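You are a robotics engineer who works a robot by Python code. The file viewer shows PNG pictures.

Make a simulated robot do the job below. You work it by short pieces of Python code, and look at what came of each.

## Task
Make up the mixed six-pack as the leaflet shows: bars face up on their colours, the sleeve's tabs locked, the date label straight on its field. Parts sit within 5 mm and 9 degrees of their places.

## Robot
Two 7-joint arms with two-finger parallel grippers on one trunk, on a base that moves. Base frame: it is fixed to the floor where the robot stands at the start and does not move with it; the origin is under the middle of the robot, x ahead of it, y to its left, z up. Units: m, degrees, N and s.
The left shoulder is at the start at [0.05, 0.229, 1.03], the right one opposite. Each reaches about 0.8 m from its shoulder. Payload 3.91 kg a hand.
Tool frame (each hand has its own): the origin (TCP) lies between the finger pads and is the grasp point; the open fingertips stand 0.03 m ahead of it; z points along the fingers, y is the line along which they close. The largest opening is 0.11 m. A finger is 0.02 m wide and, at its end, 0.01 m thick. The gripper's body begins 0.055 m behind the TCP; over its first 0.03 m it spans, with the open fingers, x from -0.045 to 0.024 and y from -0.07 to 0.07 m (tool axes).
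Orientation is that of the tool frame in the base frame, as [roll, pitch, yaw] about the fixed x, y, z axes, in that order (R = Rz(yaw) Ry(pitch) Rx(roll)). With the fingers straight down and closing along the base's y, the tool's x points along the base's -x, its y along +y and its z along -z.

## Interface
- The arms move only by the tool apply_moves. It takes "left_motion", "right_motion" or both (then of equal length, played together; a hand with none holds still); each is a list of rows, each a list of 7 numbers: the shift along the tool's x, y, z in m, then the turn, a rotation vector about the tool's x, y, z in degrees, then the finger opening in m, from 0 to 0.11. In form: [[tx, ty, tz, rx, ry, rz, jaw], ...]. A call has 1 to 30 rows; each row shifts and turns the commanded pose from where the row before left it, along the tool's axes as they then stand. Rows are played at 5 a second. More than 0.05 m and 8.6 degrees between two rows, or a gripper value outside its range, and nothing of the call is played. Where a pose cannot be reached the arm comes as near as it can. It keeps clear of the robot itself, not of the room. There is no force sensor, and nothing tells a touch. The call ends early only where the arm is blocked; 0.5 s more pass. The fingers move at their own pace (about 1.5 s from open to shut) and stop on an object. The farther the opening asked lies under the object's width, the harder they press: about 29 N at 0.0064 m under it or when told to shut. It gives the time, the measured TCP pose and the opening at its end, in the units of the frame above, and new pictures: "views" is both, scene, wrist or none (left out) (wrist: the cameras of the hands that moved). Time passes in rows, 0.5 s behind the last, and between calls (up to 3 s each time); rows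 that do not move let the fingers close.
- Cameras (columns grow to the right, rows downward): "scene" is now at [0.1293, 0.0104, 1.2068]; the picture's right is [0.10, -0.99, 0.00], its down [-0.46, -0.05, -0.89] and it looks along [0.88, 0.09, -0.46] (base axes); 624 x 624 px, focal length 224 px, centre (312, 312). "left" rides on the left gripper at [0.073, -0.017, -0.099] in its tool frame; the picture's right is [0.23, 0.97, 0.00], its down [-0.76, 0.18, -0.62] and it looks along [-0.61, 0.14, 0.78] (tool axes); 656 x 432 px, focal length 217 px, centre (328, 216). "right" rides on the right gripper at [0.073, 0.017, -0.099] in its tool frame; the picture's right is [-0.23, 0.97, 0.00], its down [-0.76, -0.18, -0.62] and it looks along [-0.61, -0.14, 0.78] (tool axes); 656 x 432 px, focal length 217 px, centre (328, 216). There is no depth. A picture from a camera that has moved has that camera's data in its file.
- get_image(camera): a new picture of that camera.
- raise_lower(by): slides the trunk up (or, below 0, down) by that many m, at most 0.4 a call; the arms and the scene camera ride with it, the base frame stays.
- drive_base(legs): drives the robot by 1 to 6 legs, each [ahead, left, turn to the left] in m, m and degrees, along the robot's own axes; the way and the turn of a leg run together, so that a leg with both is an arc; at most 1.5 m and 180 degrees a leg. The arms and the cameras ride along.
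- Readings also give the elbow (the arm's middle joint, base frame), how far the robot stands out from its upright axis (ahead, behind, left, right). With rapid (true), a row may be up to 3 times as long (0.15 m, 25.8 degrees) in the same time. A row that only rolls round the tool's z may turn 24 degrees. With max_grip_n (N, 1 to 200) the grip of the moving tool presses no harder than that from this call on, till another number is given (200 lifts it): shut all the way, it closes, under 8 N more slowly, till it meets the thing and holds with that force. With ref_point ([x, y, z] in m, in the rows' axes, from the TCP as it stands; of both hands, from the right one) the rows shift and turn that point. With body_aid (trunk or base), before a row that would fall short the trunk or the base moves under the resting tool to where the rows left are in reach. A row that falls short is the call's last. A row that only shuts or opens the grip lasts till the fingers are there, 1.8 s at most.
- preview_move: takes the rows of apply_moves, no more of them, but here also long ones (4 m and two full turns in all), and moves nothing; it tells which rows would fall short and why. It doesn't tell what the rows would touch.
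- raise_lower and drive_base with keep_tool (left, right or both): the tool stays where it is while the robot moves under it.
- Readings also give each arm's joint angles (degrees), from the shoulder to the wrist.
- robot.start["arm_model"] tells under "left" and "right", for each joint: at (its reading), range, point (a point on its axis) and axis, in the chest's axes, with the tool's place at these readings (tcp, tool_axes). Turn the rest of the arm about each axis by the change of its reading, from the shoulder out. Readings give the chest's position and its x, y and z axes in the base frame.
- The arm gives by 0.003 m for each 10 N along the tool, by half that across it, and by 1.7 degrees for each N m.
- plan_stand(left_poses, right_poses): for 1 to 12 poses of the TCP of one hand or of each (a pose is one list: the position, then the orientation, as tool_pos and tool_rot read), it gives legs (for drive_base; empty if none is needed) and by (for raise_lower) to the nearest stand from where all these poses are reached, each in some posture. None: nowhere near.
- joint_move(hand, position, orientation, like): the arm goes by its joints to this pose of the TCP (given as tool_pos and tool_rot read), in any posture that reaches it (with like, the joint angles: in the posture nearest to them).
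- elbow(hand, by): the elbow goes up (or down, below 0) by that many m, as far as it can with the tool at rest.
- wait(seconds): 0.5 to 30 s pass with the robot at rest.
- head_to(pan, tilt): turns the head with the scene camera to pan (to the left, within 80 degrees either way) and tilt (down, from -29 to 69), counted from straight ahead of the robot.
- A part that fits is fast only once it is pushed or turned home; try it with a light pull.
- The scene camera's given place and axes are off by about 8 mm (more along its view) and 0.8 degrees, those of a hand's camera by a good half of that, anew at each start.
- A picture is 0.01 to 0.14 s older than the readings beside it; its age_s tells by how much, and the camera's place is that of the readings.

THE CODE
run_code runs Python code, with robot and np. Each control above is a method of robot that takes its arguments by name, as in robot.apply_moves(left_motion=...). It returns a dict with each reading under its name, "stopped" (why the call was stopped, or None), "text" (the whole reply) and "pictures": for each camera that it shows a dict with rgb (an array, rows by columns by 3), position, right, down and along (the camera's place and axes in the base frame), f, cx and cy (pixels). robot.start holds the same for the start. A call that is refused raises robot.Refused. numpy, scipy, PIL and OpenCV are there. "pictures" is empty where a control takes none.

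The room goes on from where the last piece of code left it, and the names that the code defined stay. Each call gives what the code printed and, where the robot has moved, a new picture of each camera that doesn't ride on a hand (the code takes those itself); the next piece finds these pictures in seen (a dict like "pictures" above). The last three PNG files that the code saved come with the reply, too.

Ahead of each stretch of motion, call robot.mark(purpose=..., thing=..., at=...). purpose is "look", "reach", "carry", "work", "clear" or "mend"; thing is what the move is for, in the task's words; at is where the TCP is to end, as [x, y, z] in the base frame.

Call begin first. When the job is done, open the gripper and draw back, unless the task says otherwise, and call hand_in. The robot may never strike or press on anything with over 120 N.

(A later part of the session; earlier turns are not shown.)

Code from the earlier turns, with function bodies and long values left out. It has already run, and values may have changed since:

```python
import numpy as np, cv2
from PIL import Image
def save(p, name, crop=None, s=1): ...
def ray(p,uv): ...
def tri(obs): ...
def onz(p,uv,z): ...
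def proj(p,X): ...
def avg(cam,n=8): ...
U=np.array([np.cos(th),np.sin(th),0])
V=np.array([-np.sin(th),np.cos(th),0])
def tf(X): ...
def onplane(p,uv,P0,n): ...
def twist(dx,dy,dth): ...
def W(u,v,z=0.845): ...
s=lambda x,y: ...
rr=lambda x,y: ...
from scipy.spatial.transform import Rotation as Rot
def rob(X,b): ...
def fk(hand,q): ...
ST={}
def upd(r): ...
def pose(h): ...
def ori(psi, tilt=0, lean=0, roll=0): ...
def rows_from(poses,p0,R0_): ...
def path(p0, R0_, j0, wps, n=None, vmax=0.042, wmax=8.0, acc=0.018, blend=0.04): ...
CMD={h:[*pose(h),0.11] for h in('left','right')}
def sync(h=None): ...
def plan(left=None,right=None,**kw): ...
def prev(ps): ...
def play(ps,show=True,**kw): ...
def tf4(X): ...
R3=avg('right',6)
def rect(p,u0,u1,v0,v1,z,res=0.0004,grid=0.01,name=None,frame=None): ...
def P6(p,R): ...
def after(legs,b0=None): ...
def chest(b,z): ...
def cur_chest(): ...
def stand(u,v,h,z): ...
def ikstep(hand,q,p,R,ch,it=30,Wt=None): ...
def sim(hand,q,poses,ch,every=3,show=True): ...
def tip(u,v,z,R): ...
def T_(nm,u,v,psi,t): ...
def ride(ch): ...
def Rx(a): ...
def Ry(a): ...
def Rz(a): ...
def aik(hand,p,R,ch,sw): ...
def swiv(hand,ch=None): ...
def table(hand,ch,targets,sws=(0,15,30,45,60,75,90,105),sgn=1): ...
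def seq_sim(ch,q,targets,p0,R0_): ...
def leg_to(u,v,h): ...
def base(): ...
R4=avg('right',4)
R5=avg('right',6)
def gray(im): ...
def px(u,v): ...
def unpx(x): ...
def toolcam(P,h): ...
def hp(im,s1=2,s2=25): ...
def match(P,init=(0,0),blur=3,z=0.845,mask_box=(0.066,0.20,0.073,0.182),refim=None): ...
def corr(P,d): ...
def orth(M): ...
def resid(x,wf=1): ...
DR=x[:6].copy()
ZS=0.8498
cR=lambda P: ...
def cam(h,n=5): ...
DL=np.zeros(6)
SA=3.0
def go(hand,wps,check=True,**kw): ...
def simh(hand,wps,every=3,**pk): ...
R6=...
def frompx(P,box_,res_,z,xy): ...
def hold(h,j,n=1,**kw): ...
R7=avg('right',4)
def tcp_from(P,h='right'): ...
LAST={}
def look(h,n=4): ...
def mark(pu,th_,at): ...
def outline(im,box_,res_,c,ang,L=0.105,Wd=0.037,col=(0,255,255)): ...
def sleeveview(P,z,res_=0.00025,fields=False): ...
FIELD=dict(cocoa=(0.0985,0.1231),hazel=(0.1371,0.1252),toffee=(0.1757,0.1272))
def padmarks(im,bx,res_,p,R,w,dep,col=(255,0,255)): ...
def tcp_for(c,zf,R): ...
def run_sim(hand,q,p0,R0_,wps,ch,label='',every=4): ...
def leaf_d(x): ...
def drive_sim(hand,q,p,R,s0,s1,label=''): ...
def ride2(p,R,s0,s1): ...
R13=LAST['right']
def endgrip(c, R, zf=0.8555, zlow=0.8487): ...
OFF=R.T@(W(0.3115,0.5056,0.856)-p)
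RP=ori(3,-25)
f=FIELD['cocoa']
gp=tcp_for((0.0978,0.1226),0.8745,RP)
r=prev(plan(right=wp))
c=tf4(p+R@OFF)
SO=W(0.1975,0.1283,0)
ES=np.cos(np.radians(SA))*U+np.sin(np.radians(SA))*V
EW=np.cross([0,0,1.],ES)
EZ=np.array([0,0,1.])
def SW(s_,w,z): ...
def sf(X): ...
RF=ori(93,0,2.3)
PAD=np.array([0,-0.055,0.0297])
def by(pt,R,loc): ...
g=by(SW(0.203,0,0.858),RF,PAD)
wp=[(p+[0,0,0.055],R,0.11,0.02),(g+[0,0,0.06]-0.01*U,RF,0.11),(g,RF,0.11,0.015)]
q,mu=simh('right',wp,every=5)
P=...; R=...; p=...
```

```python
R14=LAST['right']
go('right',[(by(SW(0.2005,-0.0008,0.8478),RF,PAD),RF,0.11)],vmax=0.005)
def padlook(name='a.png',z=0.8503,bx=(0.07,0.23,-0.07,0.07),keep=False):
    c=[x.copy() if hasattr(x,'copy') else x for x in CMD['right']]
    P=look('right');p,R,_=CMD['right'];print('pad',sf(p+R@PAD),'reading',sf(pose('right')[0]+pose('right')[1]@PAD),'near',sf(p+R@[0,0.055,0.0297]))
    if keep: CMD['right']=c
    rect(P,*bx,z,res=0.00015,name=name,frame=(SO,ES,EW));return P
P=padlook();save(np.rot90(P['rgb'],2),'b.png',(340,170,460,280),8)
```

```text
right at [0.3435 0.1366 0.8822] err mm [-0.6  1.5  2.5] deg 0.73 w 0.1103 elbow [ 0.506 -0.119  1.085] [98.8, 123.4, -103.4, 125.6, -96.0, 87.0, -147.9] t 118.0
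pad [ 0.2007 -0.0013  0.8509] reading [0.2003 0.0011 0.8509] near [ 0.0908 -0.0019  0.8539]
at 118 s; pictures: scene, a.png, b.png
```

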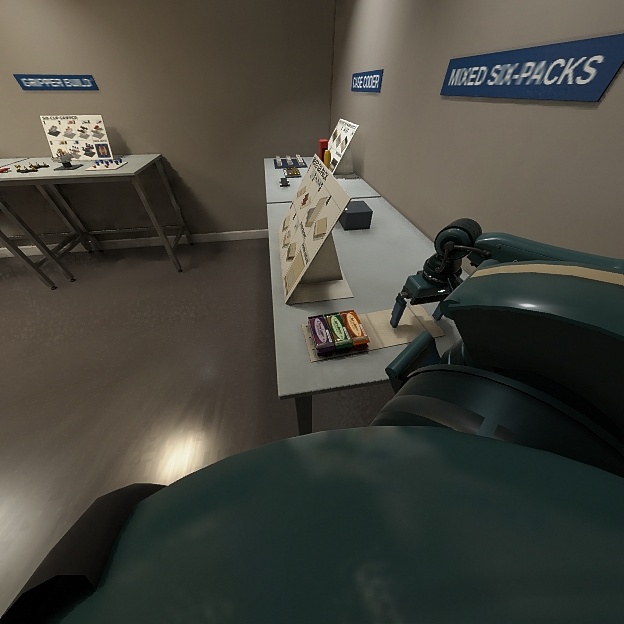

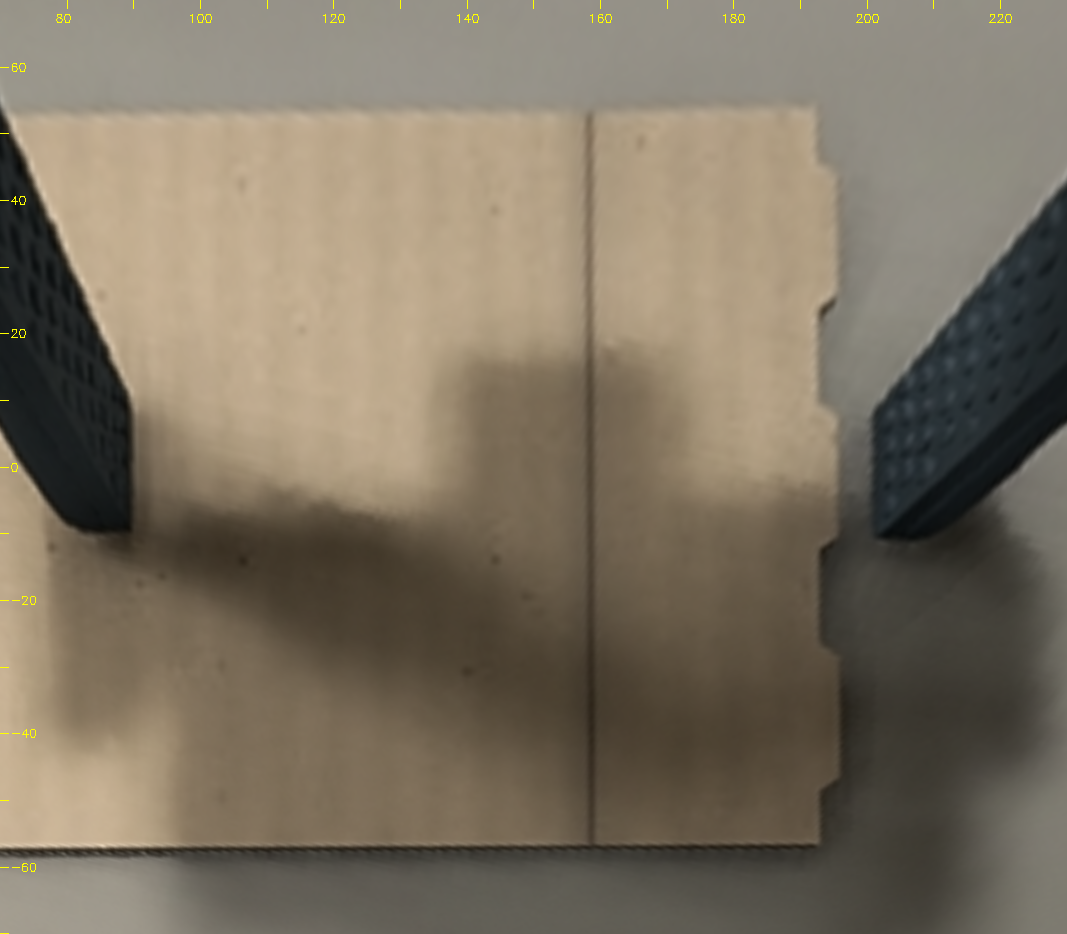

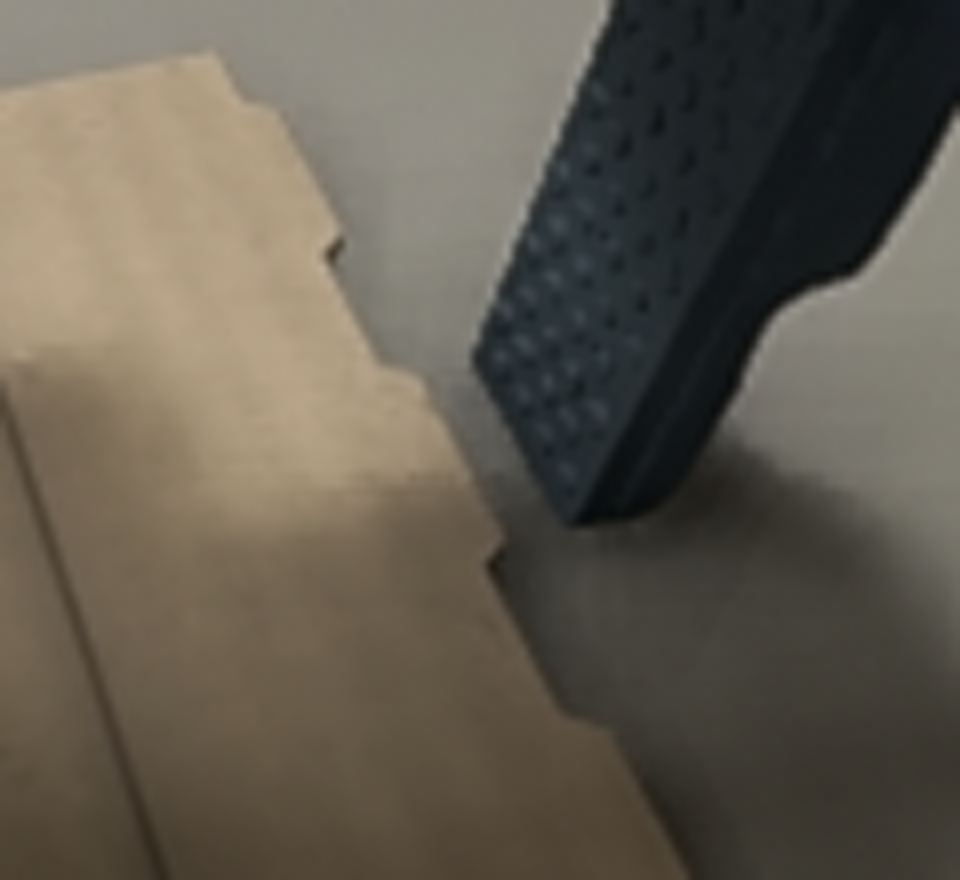

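```python
R15=LAST['right']
p,R,_=CMD['right'];print('rot err in sleeve axes',Rot.from_matrix(R@RF.T).as_rotvec(degrees=True)@np.c_[ES,EW,EZ])
VW=dict(R3=R3,R5=R5,R6=R6,R7=R7,R13=R13,R14=R14,R15=R15,R4=R4)
fb=(0.145,0.205,-0.065,0.065)
Image.fromarray(np.vstack([np.hstack([rect(cR(Q),*fb,0.8503,res=0.0002,frame=(SO,ES,EW)) for Q in list(VW.values())[i:i+4]]) for i in(0,4)])).save('a.png')
```

```text
rot err in sleeve axes [ 0.01248185 -0.76528716  0.3141112 ]
at 118 s; pictures: a.png
```

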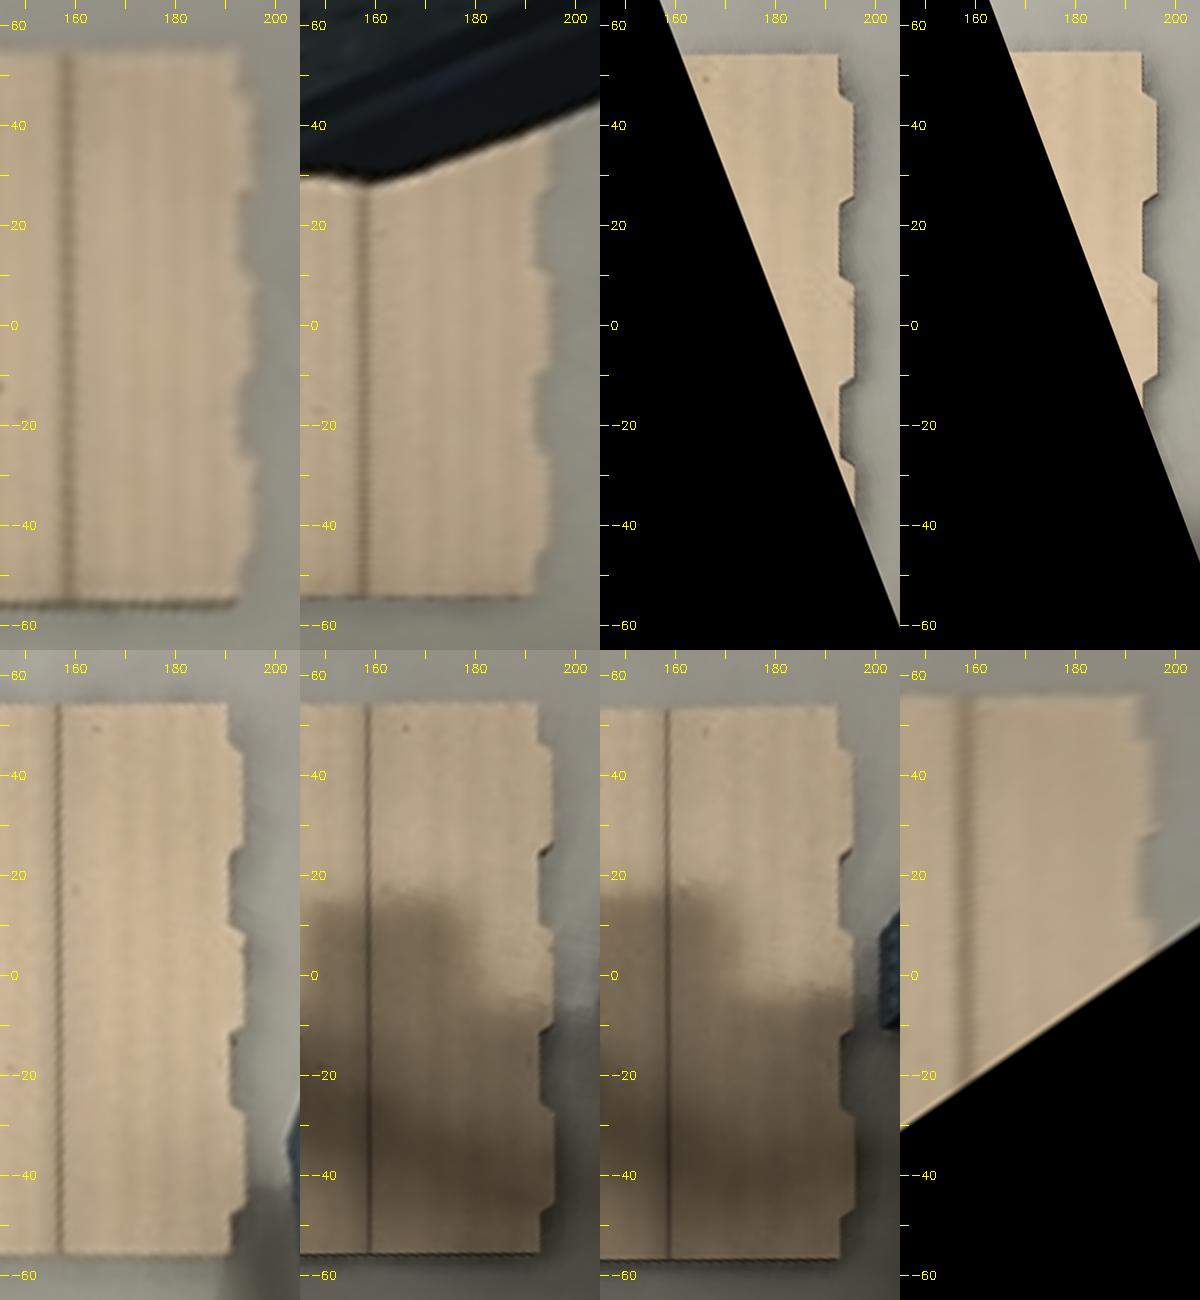

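```python
go('right',[(by(SW(0.199,-0.001,0.8484),RF,PAD),RF,0.11)],vmax=0.005)
P=padlook();save(np.rot90(P['rgb'],2),'b.png',(340,170,460,280),8)
p,R,_=CMD['right'];print('rot err in sleeve axes',Rot.from_matrix(R@RF.T).as_rotvec(degrees=True)@np.c_[ES,EW,EZ])
```

```text
right at [0.3438 0.1364 0.8818] err mm [1.2 1.5 1.5] deg 0.77 w 0.1103 elbow [ 0.508 -0.118  1.085] [98.7, 123.2, -103.4, 125.5, -96.0, 86.9, -147.3] t 118.6
pad [ 1.994e-01 -1.000e-04  8.512e-01] reading [2.006e-01 2.000e-04 8.506e-01] near [8.95e-02 3.00e-04 8.54e-01]
rot err in sleeve axes [ 0.16693108 -0.83141425 -0.19125658]
at 119 s; pictures: scene, a.png, b.png
```

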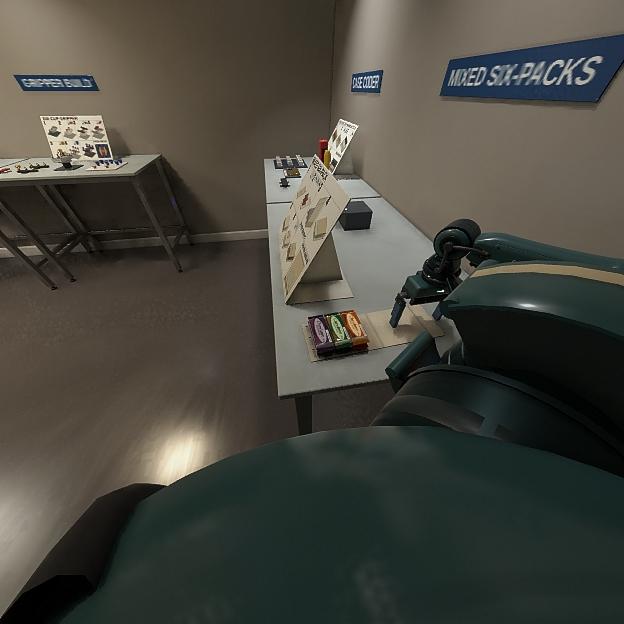

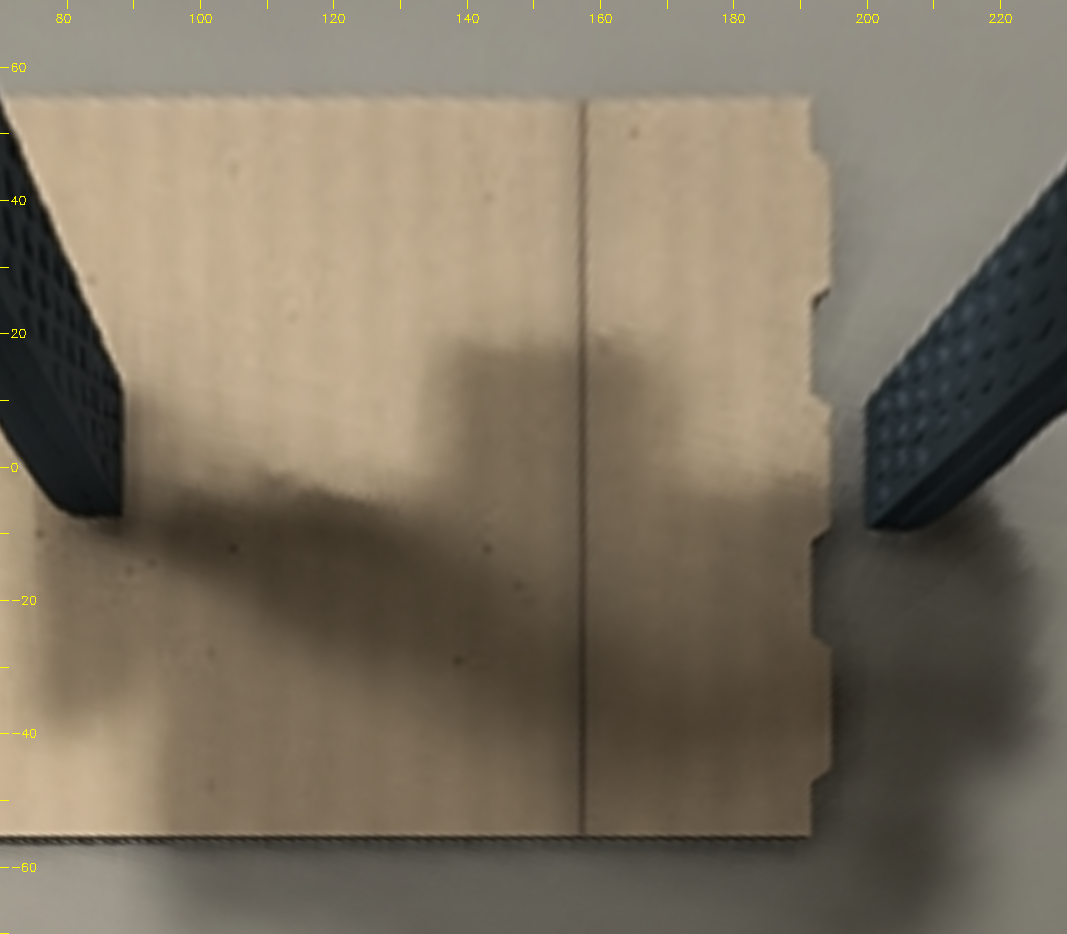

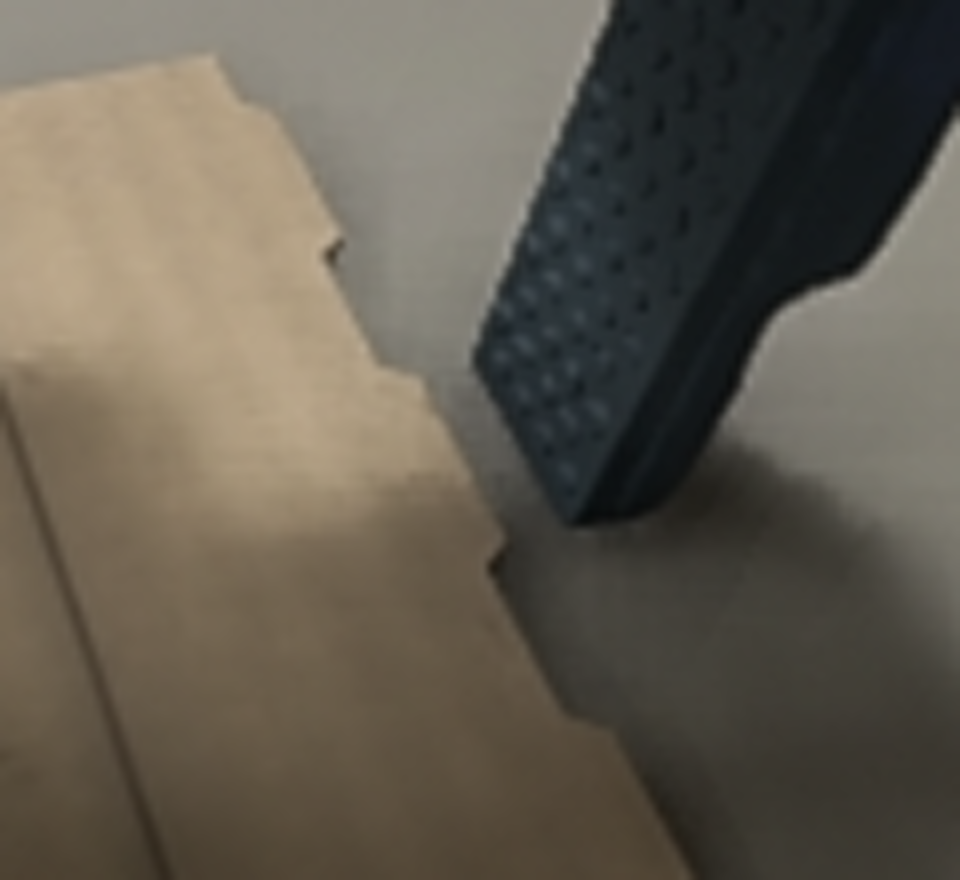

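```python
RF2=ori(93,0,2.3+0.77);CMD['right'][0]=by(SW(0.1988,-0.0005,0.8453),RF2,PAD);CMD['right'][1]=RF2
RL=ori(93,0,2.0)
pts=[(0.1988,0.8502),(0.1965,0.8502),(0.194,0.8502),(0.192,0.8503),(0.1905,0.852),(0.1888,0.855),(0.1868,0.859),(0.185,0.865),(0.1828,0.872),(0.1802,0.880),(0.1775,0.887)]
mark('work','sleeve',by(SW(0.1775,0,0.887),RL,PAD))
play({'right':[(by(SW(s_,-0.0005,z),RL,PAD),RL,0.11) for s_,z in pts]})
P=padlook(keep=True,bx=(-0.02,0.21,-0.07,0.07));save(np.rot90(P['rgb'],2),'b.png',s=2)
```

```text
right at [0.3199 0.1358 0.9201] err mm [-1.   1.6  1.5] deg 0.44 w 0.1103 elbow [ 0.505 -0.105  1.088] [100.4, 121.0, -97.3, 128.8, -91.7, 93.3, -142.1] t 121.2
pad [1.755e-01 1.000e-04 8.887e-01] reading [0.1767 0.001  0.8886] near [6.550e-02 5.000e-04 8.924e-01]
at 121 s; pictures: scene, a.png, b.png
```

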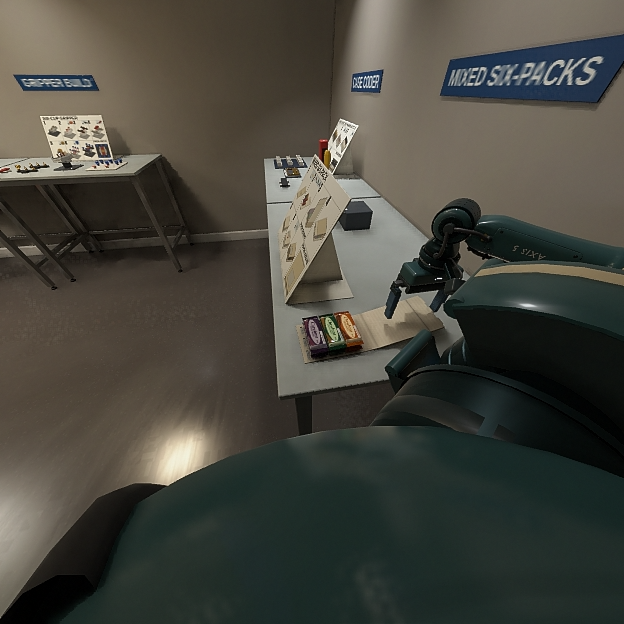

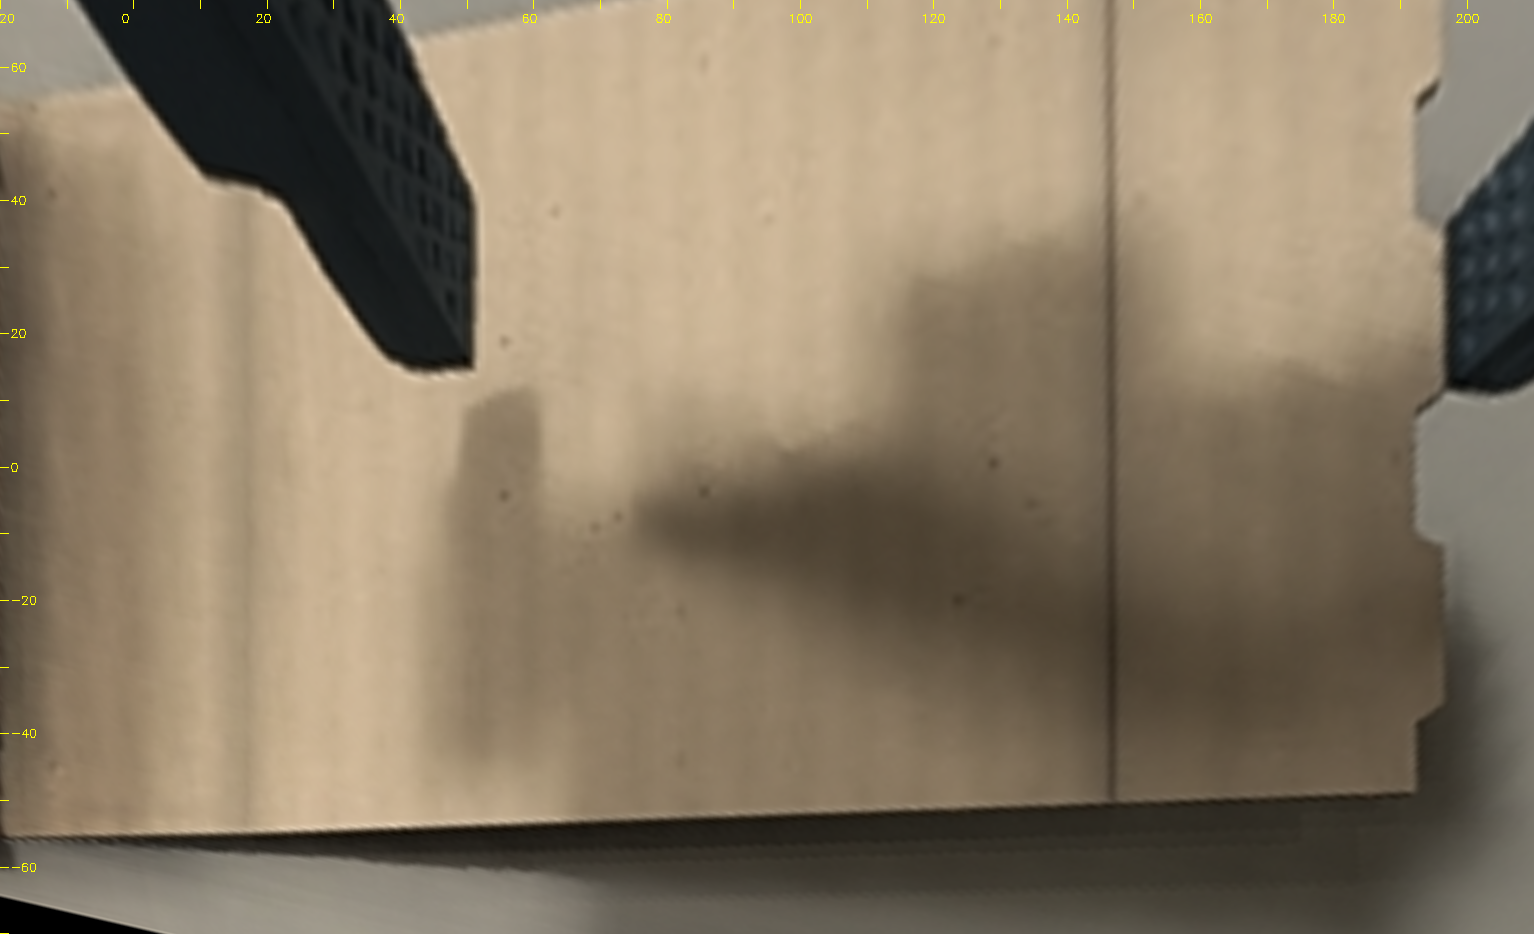

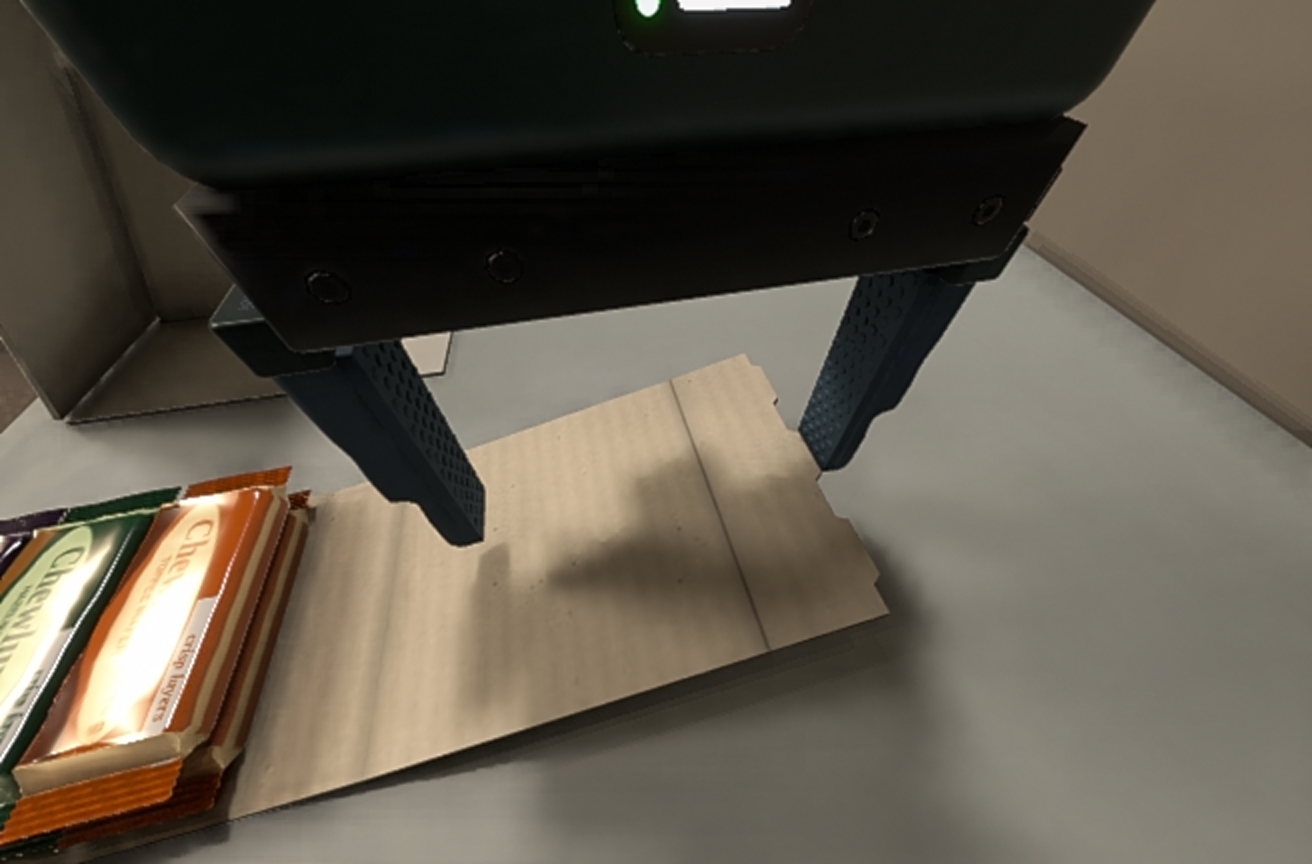

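```python
def side(P,w,s0=-0.19,s1=0.22,z0=0.83,z1=1.07,res_=0.0004,name=None):
    us=np.arange(s0,s1,res_);vs=np.arange(z1,z0,-res_);uu,vv=np.meshgrid(us,vs)
    X=SO[None,None]+uu[...,None]*ES+w*EW+vv[...,None]*EZ
    d=X-P['position'];zz=d@P['along'];zz=np.where(zz>0.01,zz,1e-6)
    mx=(P['cx']+P['f']*(d@P['right'])/zz-0.5).clip(-9999,9999).astype(np.float32);my=(P['cy']+P['f']*(d@P['down'])/zz-0.5).clip(-9999,9999).astype(np.float32)
    im=cv2.remap(np.asarray(P['rgb']).astype(np.float32),mx,my,cv2.INTER_CUBIC).clip(0,255).astype(np.uint8)
    for g in np.arange(np.ceil(s0/.01),s1/.01):
        x=int(round((g*.01-s0)/res_));cv2.line(im,(x,0),(x,8),(255,255,0),1)
        if g%2==0: cv2.putText(im,'%d'%round(g*10),(x-12,22),0,0.4,(255,255,0),1)
    for g in np.arange(np.ceil(z0/.01),z1/.01):
        y=int(round((z1-g*.01)/res_));cv2.line(im,(0,y),(8,y),(255,255,0),1)
        if g%2==0: cv2.putText(im,'%d'%round(g*10),(10,y+4),0,0.4,(255,255,0),1)
    if name: Image.fromarray(im).save(name)
    return im
def onw(P,uv,w): return sf(onplane(P,uv,SW(0,w,0),EW))
for nm,uv in dict(flapend=rr(745,353),h3=rr(671,380),h2=rr(408,478),h1=rr(315,494)).items(): print(nm,onw(P,uv,0.0545))
for nm,uv in dict(h1near=rr(225,822),h1far=rr(313,494)).items(): print(nm,sf(onz(P,uv,0.8503)))
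side(P,0.0545,-0.06,0.2,0.83,0.93,0.0002,'a.png')
rect(P,-0.16,0.04,-0.07,0.07,0.8745,res=0.0002,name='b.png',frame=(SO,ES,EW));
```

```text
flapend [0.1723 0.0545 0.8881]
h3 [0.1396 0.0545 0.8805]
h2 [0.017  0.0545 0.8507]
h1 [-0.0212  0.0545  0.8526]
h1near [-0.0202 -0.0556  0.8503]
h1far [-0.024   0.0567  0.8503]
at 121 s; pictures: a.png, b.png
```

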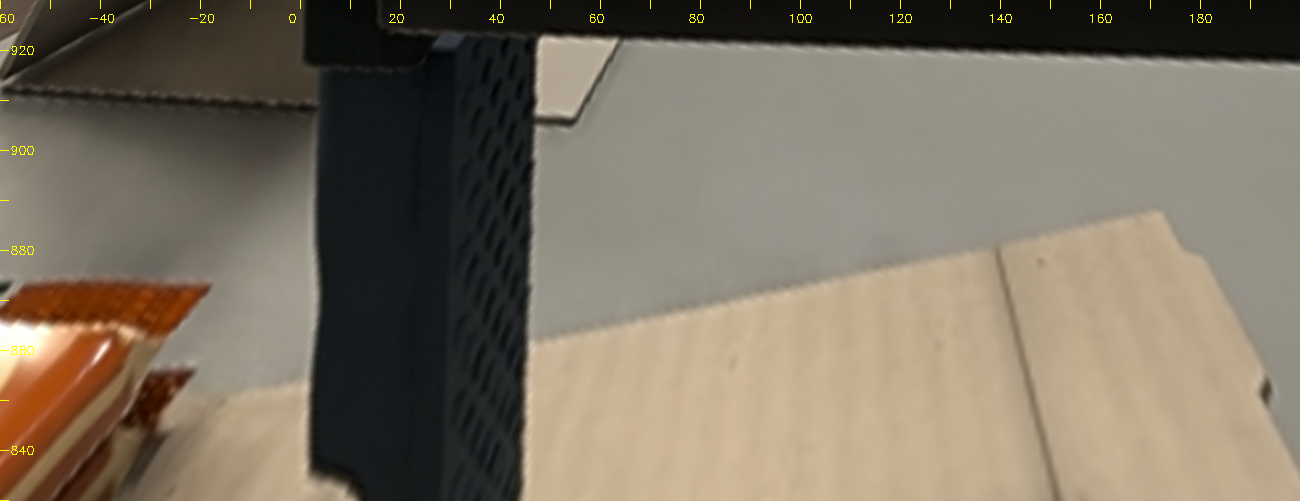

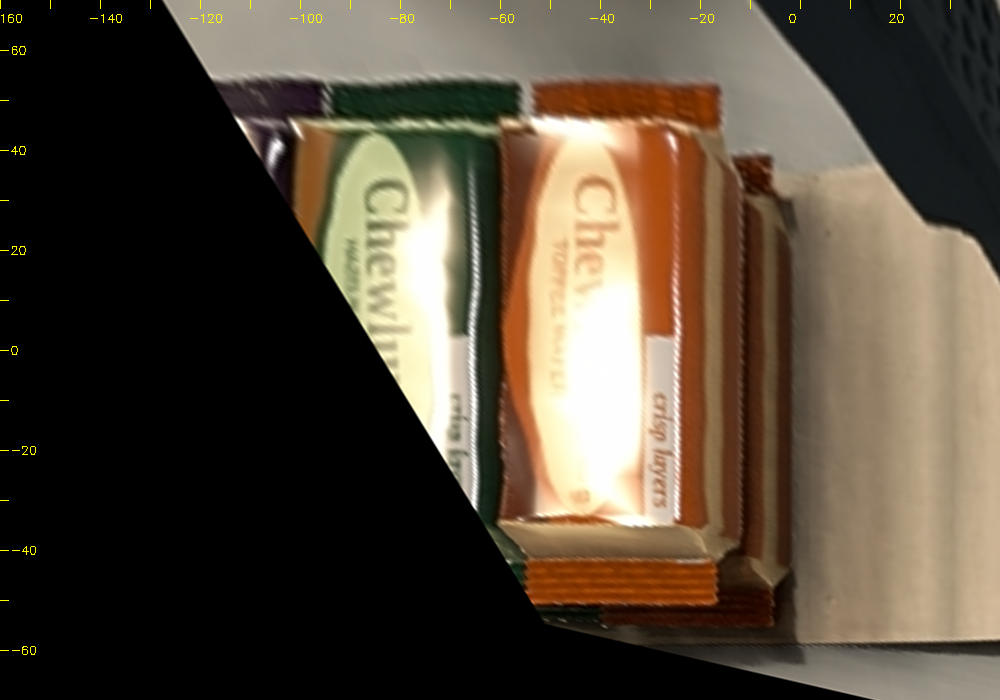

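```python
HS,HZ=-0.016,0.849
def arc_pose(th_,rho,a,cs=None,cz=None,w=-0.0005,jaw=0.11):
    cs=HS if cs is None else cs;cz=HZ if cz is None else cz
    R=ori(93,0,a);pt=SW(cs+rho*np.cos(np.radians(th_))+0.002,w,cz+rho*np.sin(np.radians(th_))-0.0017)
    return (by(pt,R,[0,-jaw/2,0.0297]),R,jaw)
key=np.array([(11.7,0.1956,2),(20,0.1942,9),(35,0.1925,19),(50,0.191,25),(62,0.178,25),(75,0.155,18),(85,0.14,12),(91,0.135,8)])
ths=[14,17.5,22,27,32,37,42,47,52,57,62,67,72,77,82,86,89,91]
fold1=[arc_pose(t,np.interp(t,key[:,0],key[:,1]),np.interp(t,key[:,0],key[:,2])) for t in ths]
fold2=[arc_pose(t,0.10,8,HS,HZ+0.036) for t in range(95,181,7)]
q,mu=sim('right',ST['right_joint angles'],fold1+fold2,cur_chest(),every=3)
o,Rc=cur_chest();print('--- trunk +0.12')
q=np.array(ST['right_joint angles'])
for dz in np.linspace(0,0.12,8): q,e,_=ikstep('right',q,*pose('right'),(o+[0,0,dz],Rc))
sim('right',q,fold1+fold2,(o+[0,0,0.12],Rc),every=3)
r=prev({'right':fold1})
```

```text
0 [0.32  0.134 0.928] q [ 101.  122.  -96.  128.  -89.   94. -143.] e 0.0 elb [ 0.506 -0.109  1.084]
3 [0.309 0.134 0.977] q [ 106.  122.  -89.  125.  -77.   99. -145.] e 0.0 elb [ 0.505 -0.109  1.075]
6 [0.286 0.132 1.024] q [ 109.  120.  -83.  123.  -66.  102. -140.] e 0.0 elb [ 0.503 -0.093  1.073]
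9 [0.246 0.13  1.051] q [ 110.  114.  -80.  125.  -61.  100. -132.] e 0.0 elb [ 0.499 -0.066  1.08 ]
12 [0.191 0.127 1.046] q [ 108.  104.  -80.  130.  -65.   97. -119.] e 0.0 elb [ 0.485 -0.017  1.1  ]
15 [0.145 0.125 1.026] q [ 105.   92.  -82.  133.  -71.   96. -106.] e 0.0 elb [0.455 0.039 1.12 ]
18 [0.125 0.124 1.02 ] q [ 104.   86.  -83.  133.  -73.   97. -101.] e 0.0 elb [0.434 0.066 1.127]
21 [0.09  0.122 1.01 ] q [102.  78. -84. 132. -75.  94. -95.] e 0.0 elb [0.408 0.093 1.134]
24 [0.06  0.121 0.989] q [100.  73. -87. 132. -79.  89. -91.] e 0.0 elb [0.384 0.113 1.134]
27 [0.041 0.12  0.958] q [ 96.  69. -90. 131. -85.  85. -88.] e 0.0 elb [0.367 0.125 1.128]
30 [0.033 0.119 0.922] q [ 92.  68. -93. 131. -91.  81. -87.] e 0.0 elb [0.36  0.13  1.117]
--- trunk +0.12
0 [0.32  0.134 0.928] q [  97.  119. -119.  124. -103.   71. -143.] e 0.0 elb [ 0.505 -0.095  1.208]
3 [0.309 0.134 0.977] q [ 100.  124. -110.  124.  -89.   77. -151.] e 0.0 elb [ 0.506 -0.121  1.2  ]
6 [0.286 0.132 1.024] q [ 103.  125. -104.  125.  -79.   81. -151.] e 0.0 elb [ 0.505 -0.125  1.192]
9 [0.246 0.13  1.051] q [ 105.  122. -101.  129.  -75.   81. -143.] e 0.0 elb [ 0.504 -0.106  1.192]
12 [0.191 0.127 1.046] q [ 104.  111. -103.  135.  -82.   78. -127.] e 0.0 elb [ 0.495 -0.049  1.208]
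15 [0.145 0.125 1.026] q [ 101.   95. -106.  137.  -90.   77. -110.] e 0.0 elb [0.465 0.024 1.227]
18 [0.125 0.124 1.02 ] q [ 100.   88. -107.  136.  -93.   78. -103.] e 0.0 elb [0.442 0.056 1.234]
21 [0.09  0.122 1.01 ] q [  99.   80. -108.  134.  -94.   74.  -96.] e 0.0 elb [0.412 0.09  1.24 ]
24 [0.06  0.121 0.989] q [  96.   72. -109.  132.  -98.   71.  -90.] e 0.0 elb [0.381 0.116 1.239]
27 [0.041 0.12  0.958] q [  92.   66. -111.  129. -103.   66.  -87.] e 0.0 elb [0.355 0.133 1.231]
30 [0.033 0.119 0.922] q [  87.   63. -113.  125. -108.   62.  -85.] e 0.0 elb [0.34  0.141 1.219]
every row is in reach
at 121 s; pictures: scene
```

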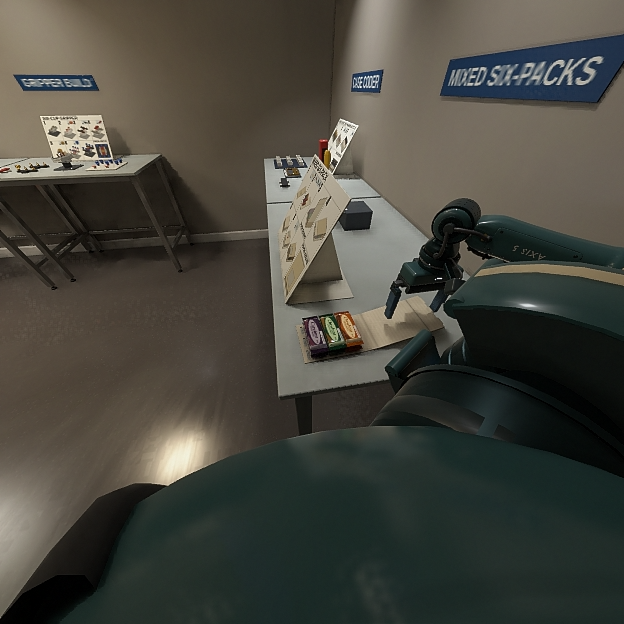

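```python
mark('work','sleeve back wall',fold1[-1][0])
play({'right':fold1[:14]})
def peek(h='right',n=4):
    P=avg(h,n);LAST[h]=P;return corr(P,DR if h=='right' else DL),tcp_from(P,h)
P,(p,R)=peek();print('pad',sf(p+R@PAD));save(np.rot90(P['rgb'],2),'b.png',s=2)
side(P,0.0545,-0.16,0.12,0.83,1.07,0.0003,'a.png')
save(avg('scene',3),'c.png',(280,190,470,380),5)
```

```text
right at [0.1708 0.1259 1.0397] err mm [-2.9 -0.6 -0. ] deg 0.28 w 0.1103 elbow [0.475 0.005 1.106] [105.1, 99.1, -78.3, 131.0, -66.4, 96.3, -113.7] t 124.4
pad [ 1.930e-02 -5.000e-04  9.958e-01]
at 124 s; pictures: scene, b.png, a.png, c.png
```

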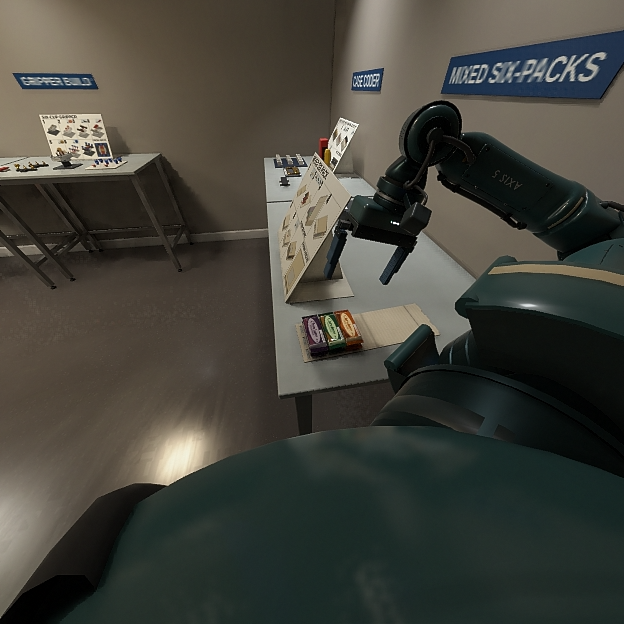

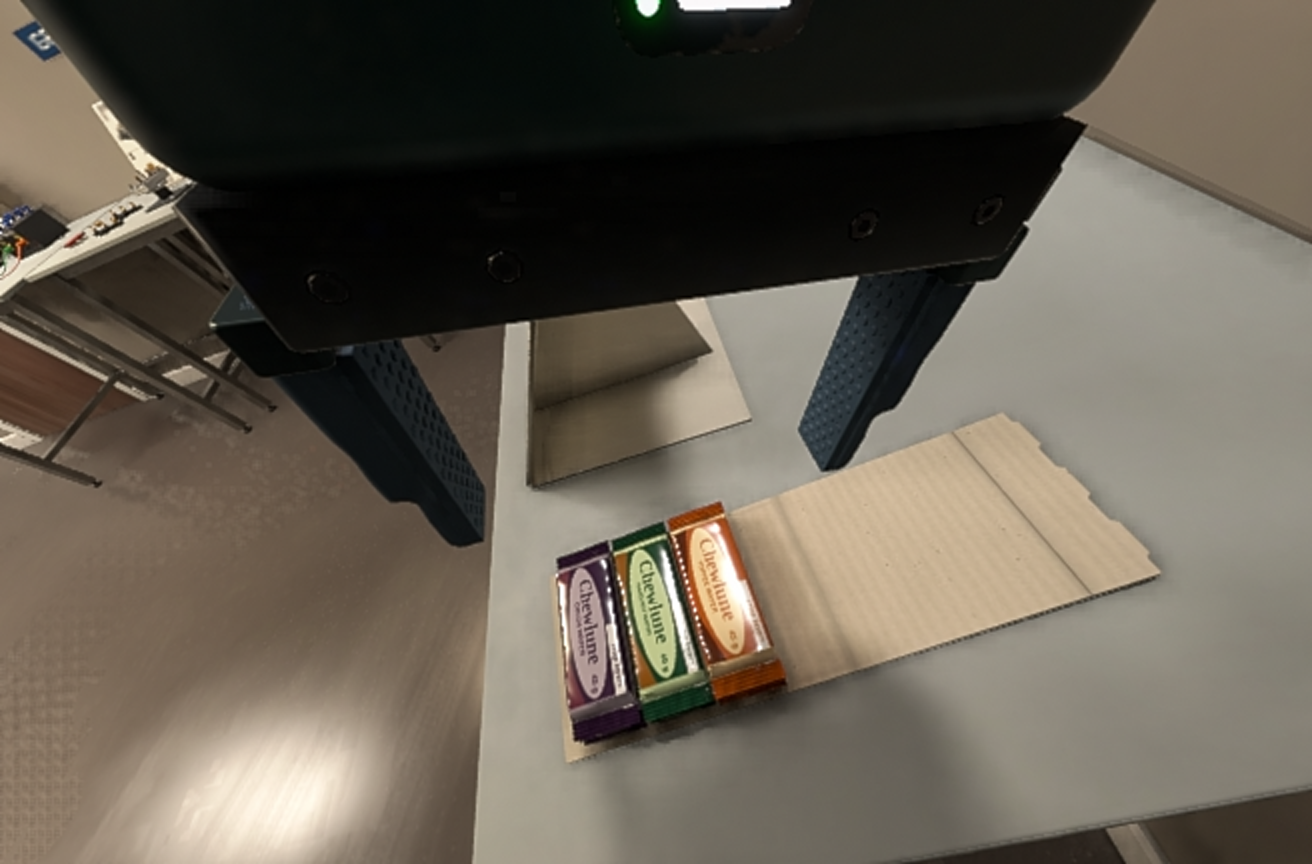

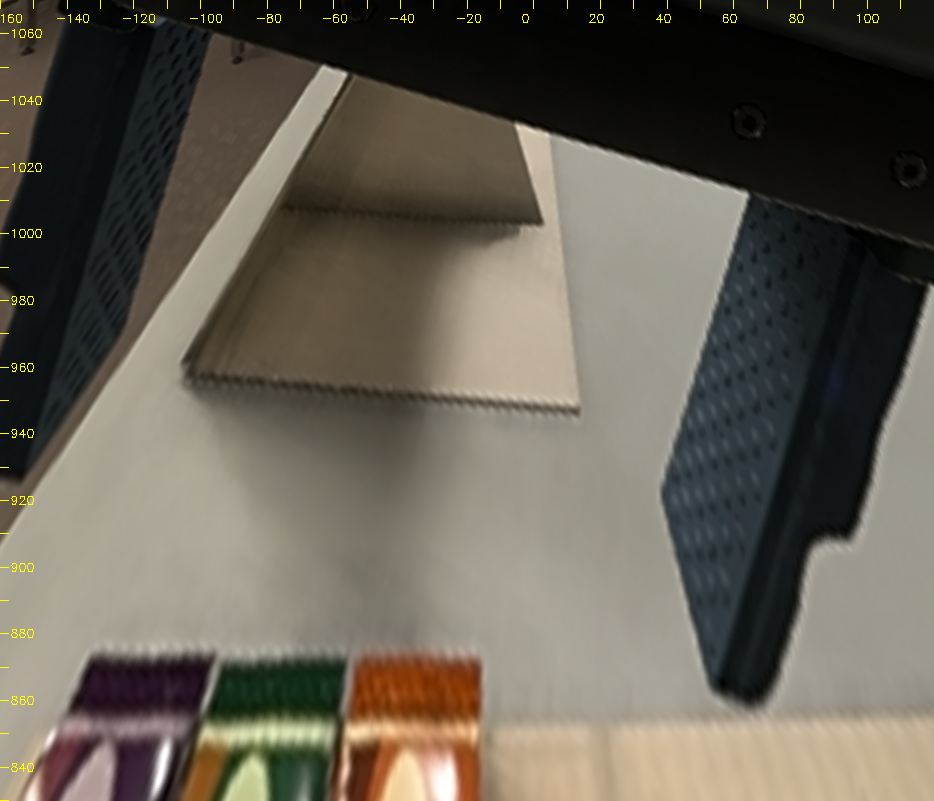

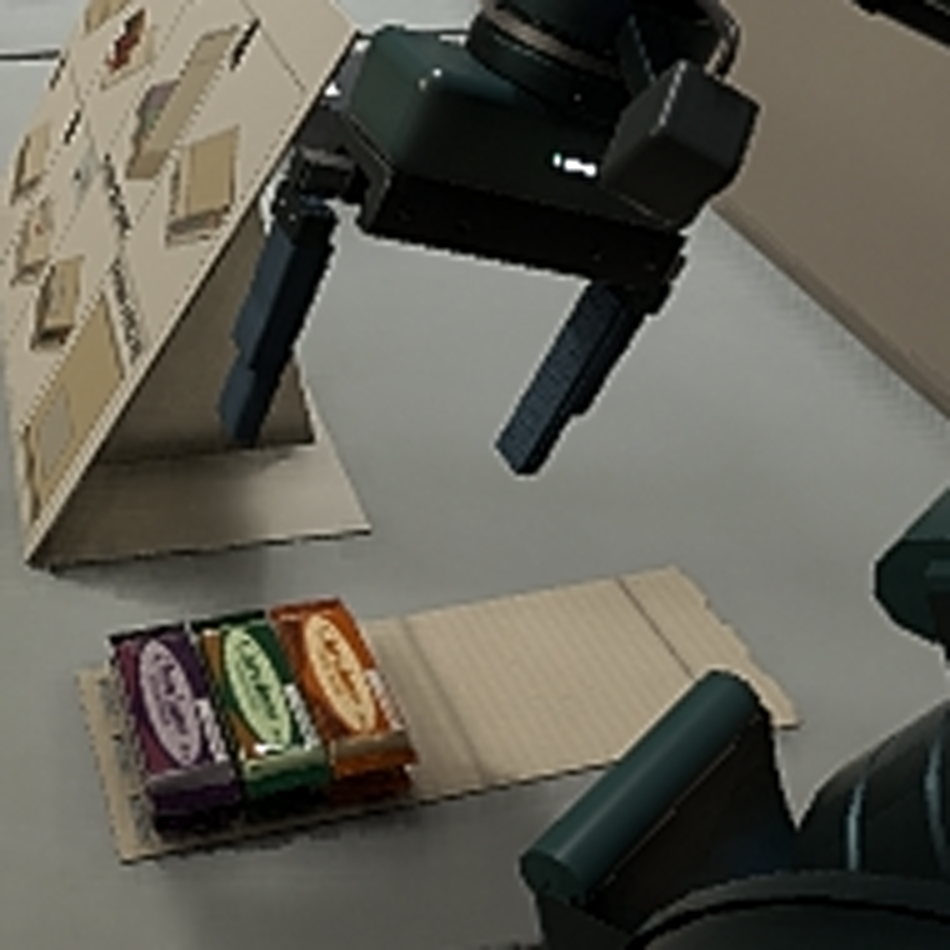

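```python
R16=LAST['right']
Image.fromarray(np.vstack([rect(P,-0.17,0.21,-0.07,0.075,z,res=0.0003,frame=(SO,ES,EW)) for z in(0.8503,0.8745)])).save('a.png')
side(P,0.0545,-0.05,0.21,0.835,0.885,0.0002,'b.png')
save(np.rot90(P['rgb'],2),'c.png',(480,190,600,320),8)
```

```text
at 124 s; pictures: a.png, b.png, c.png
```

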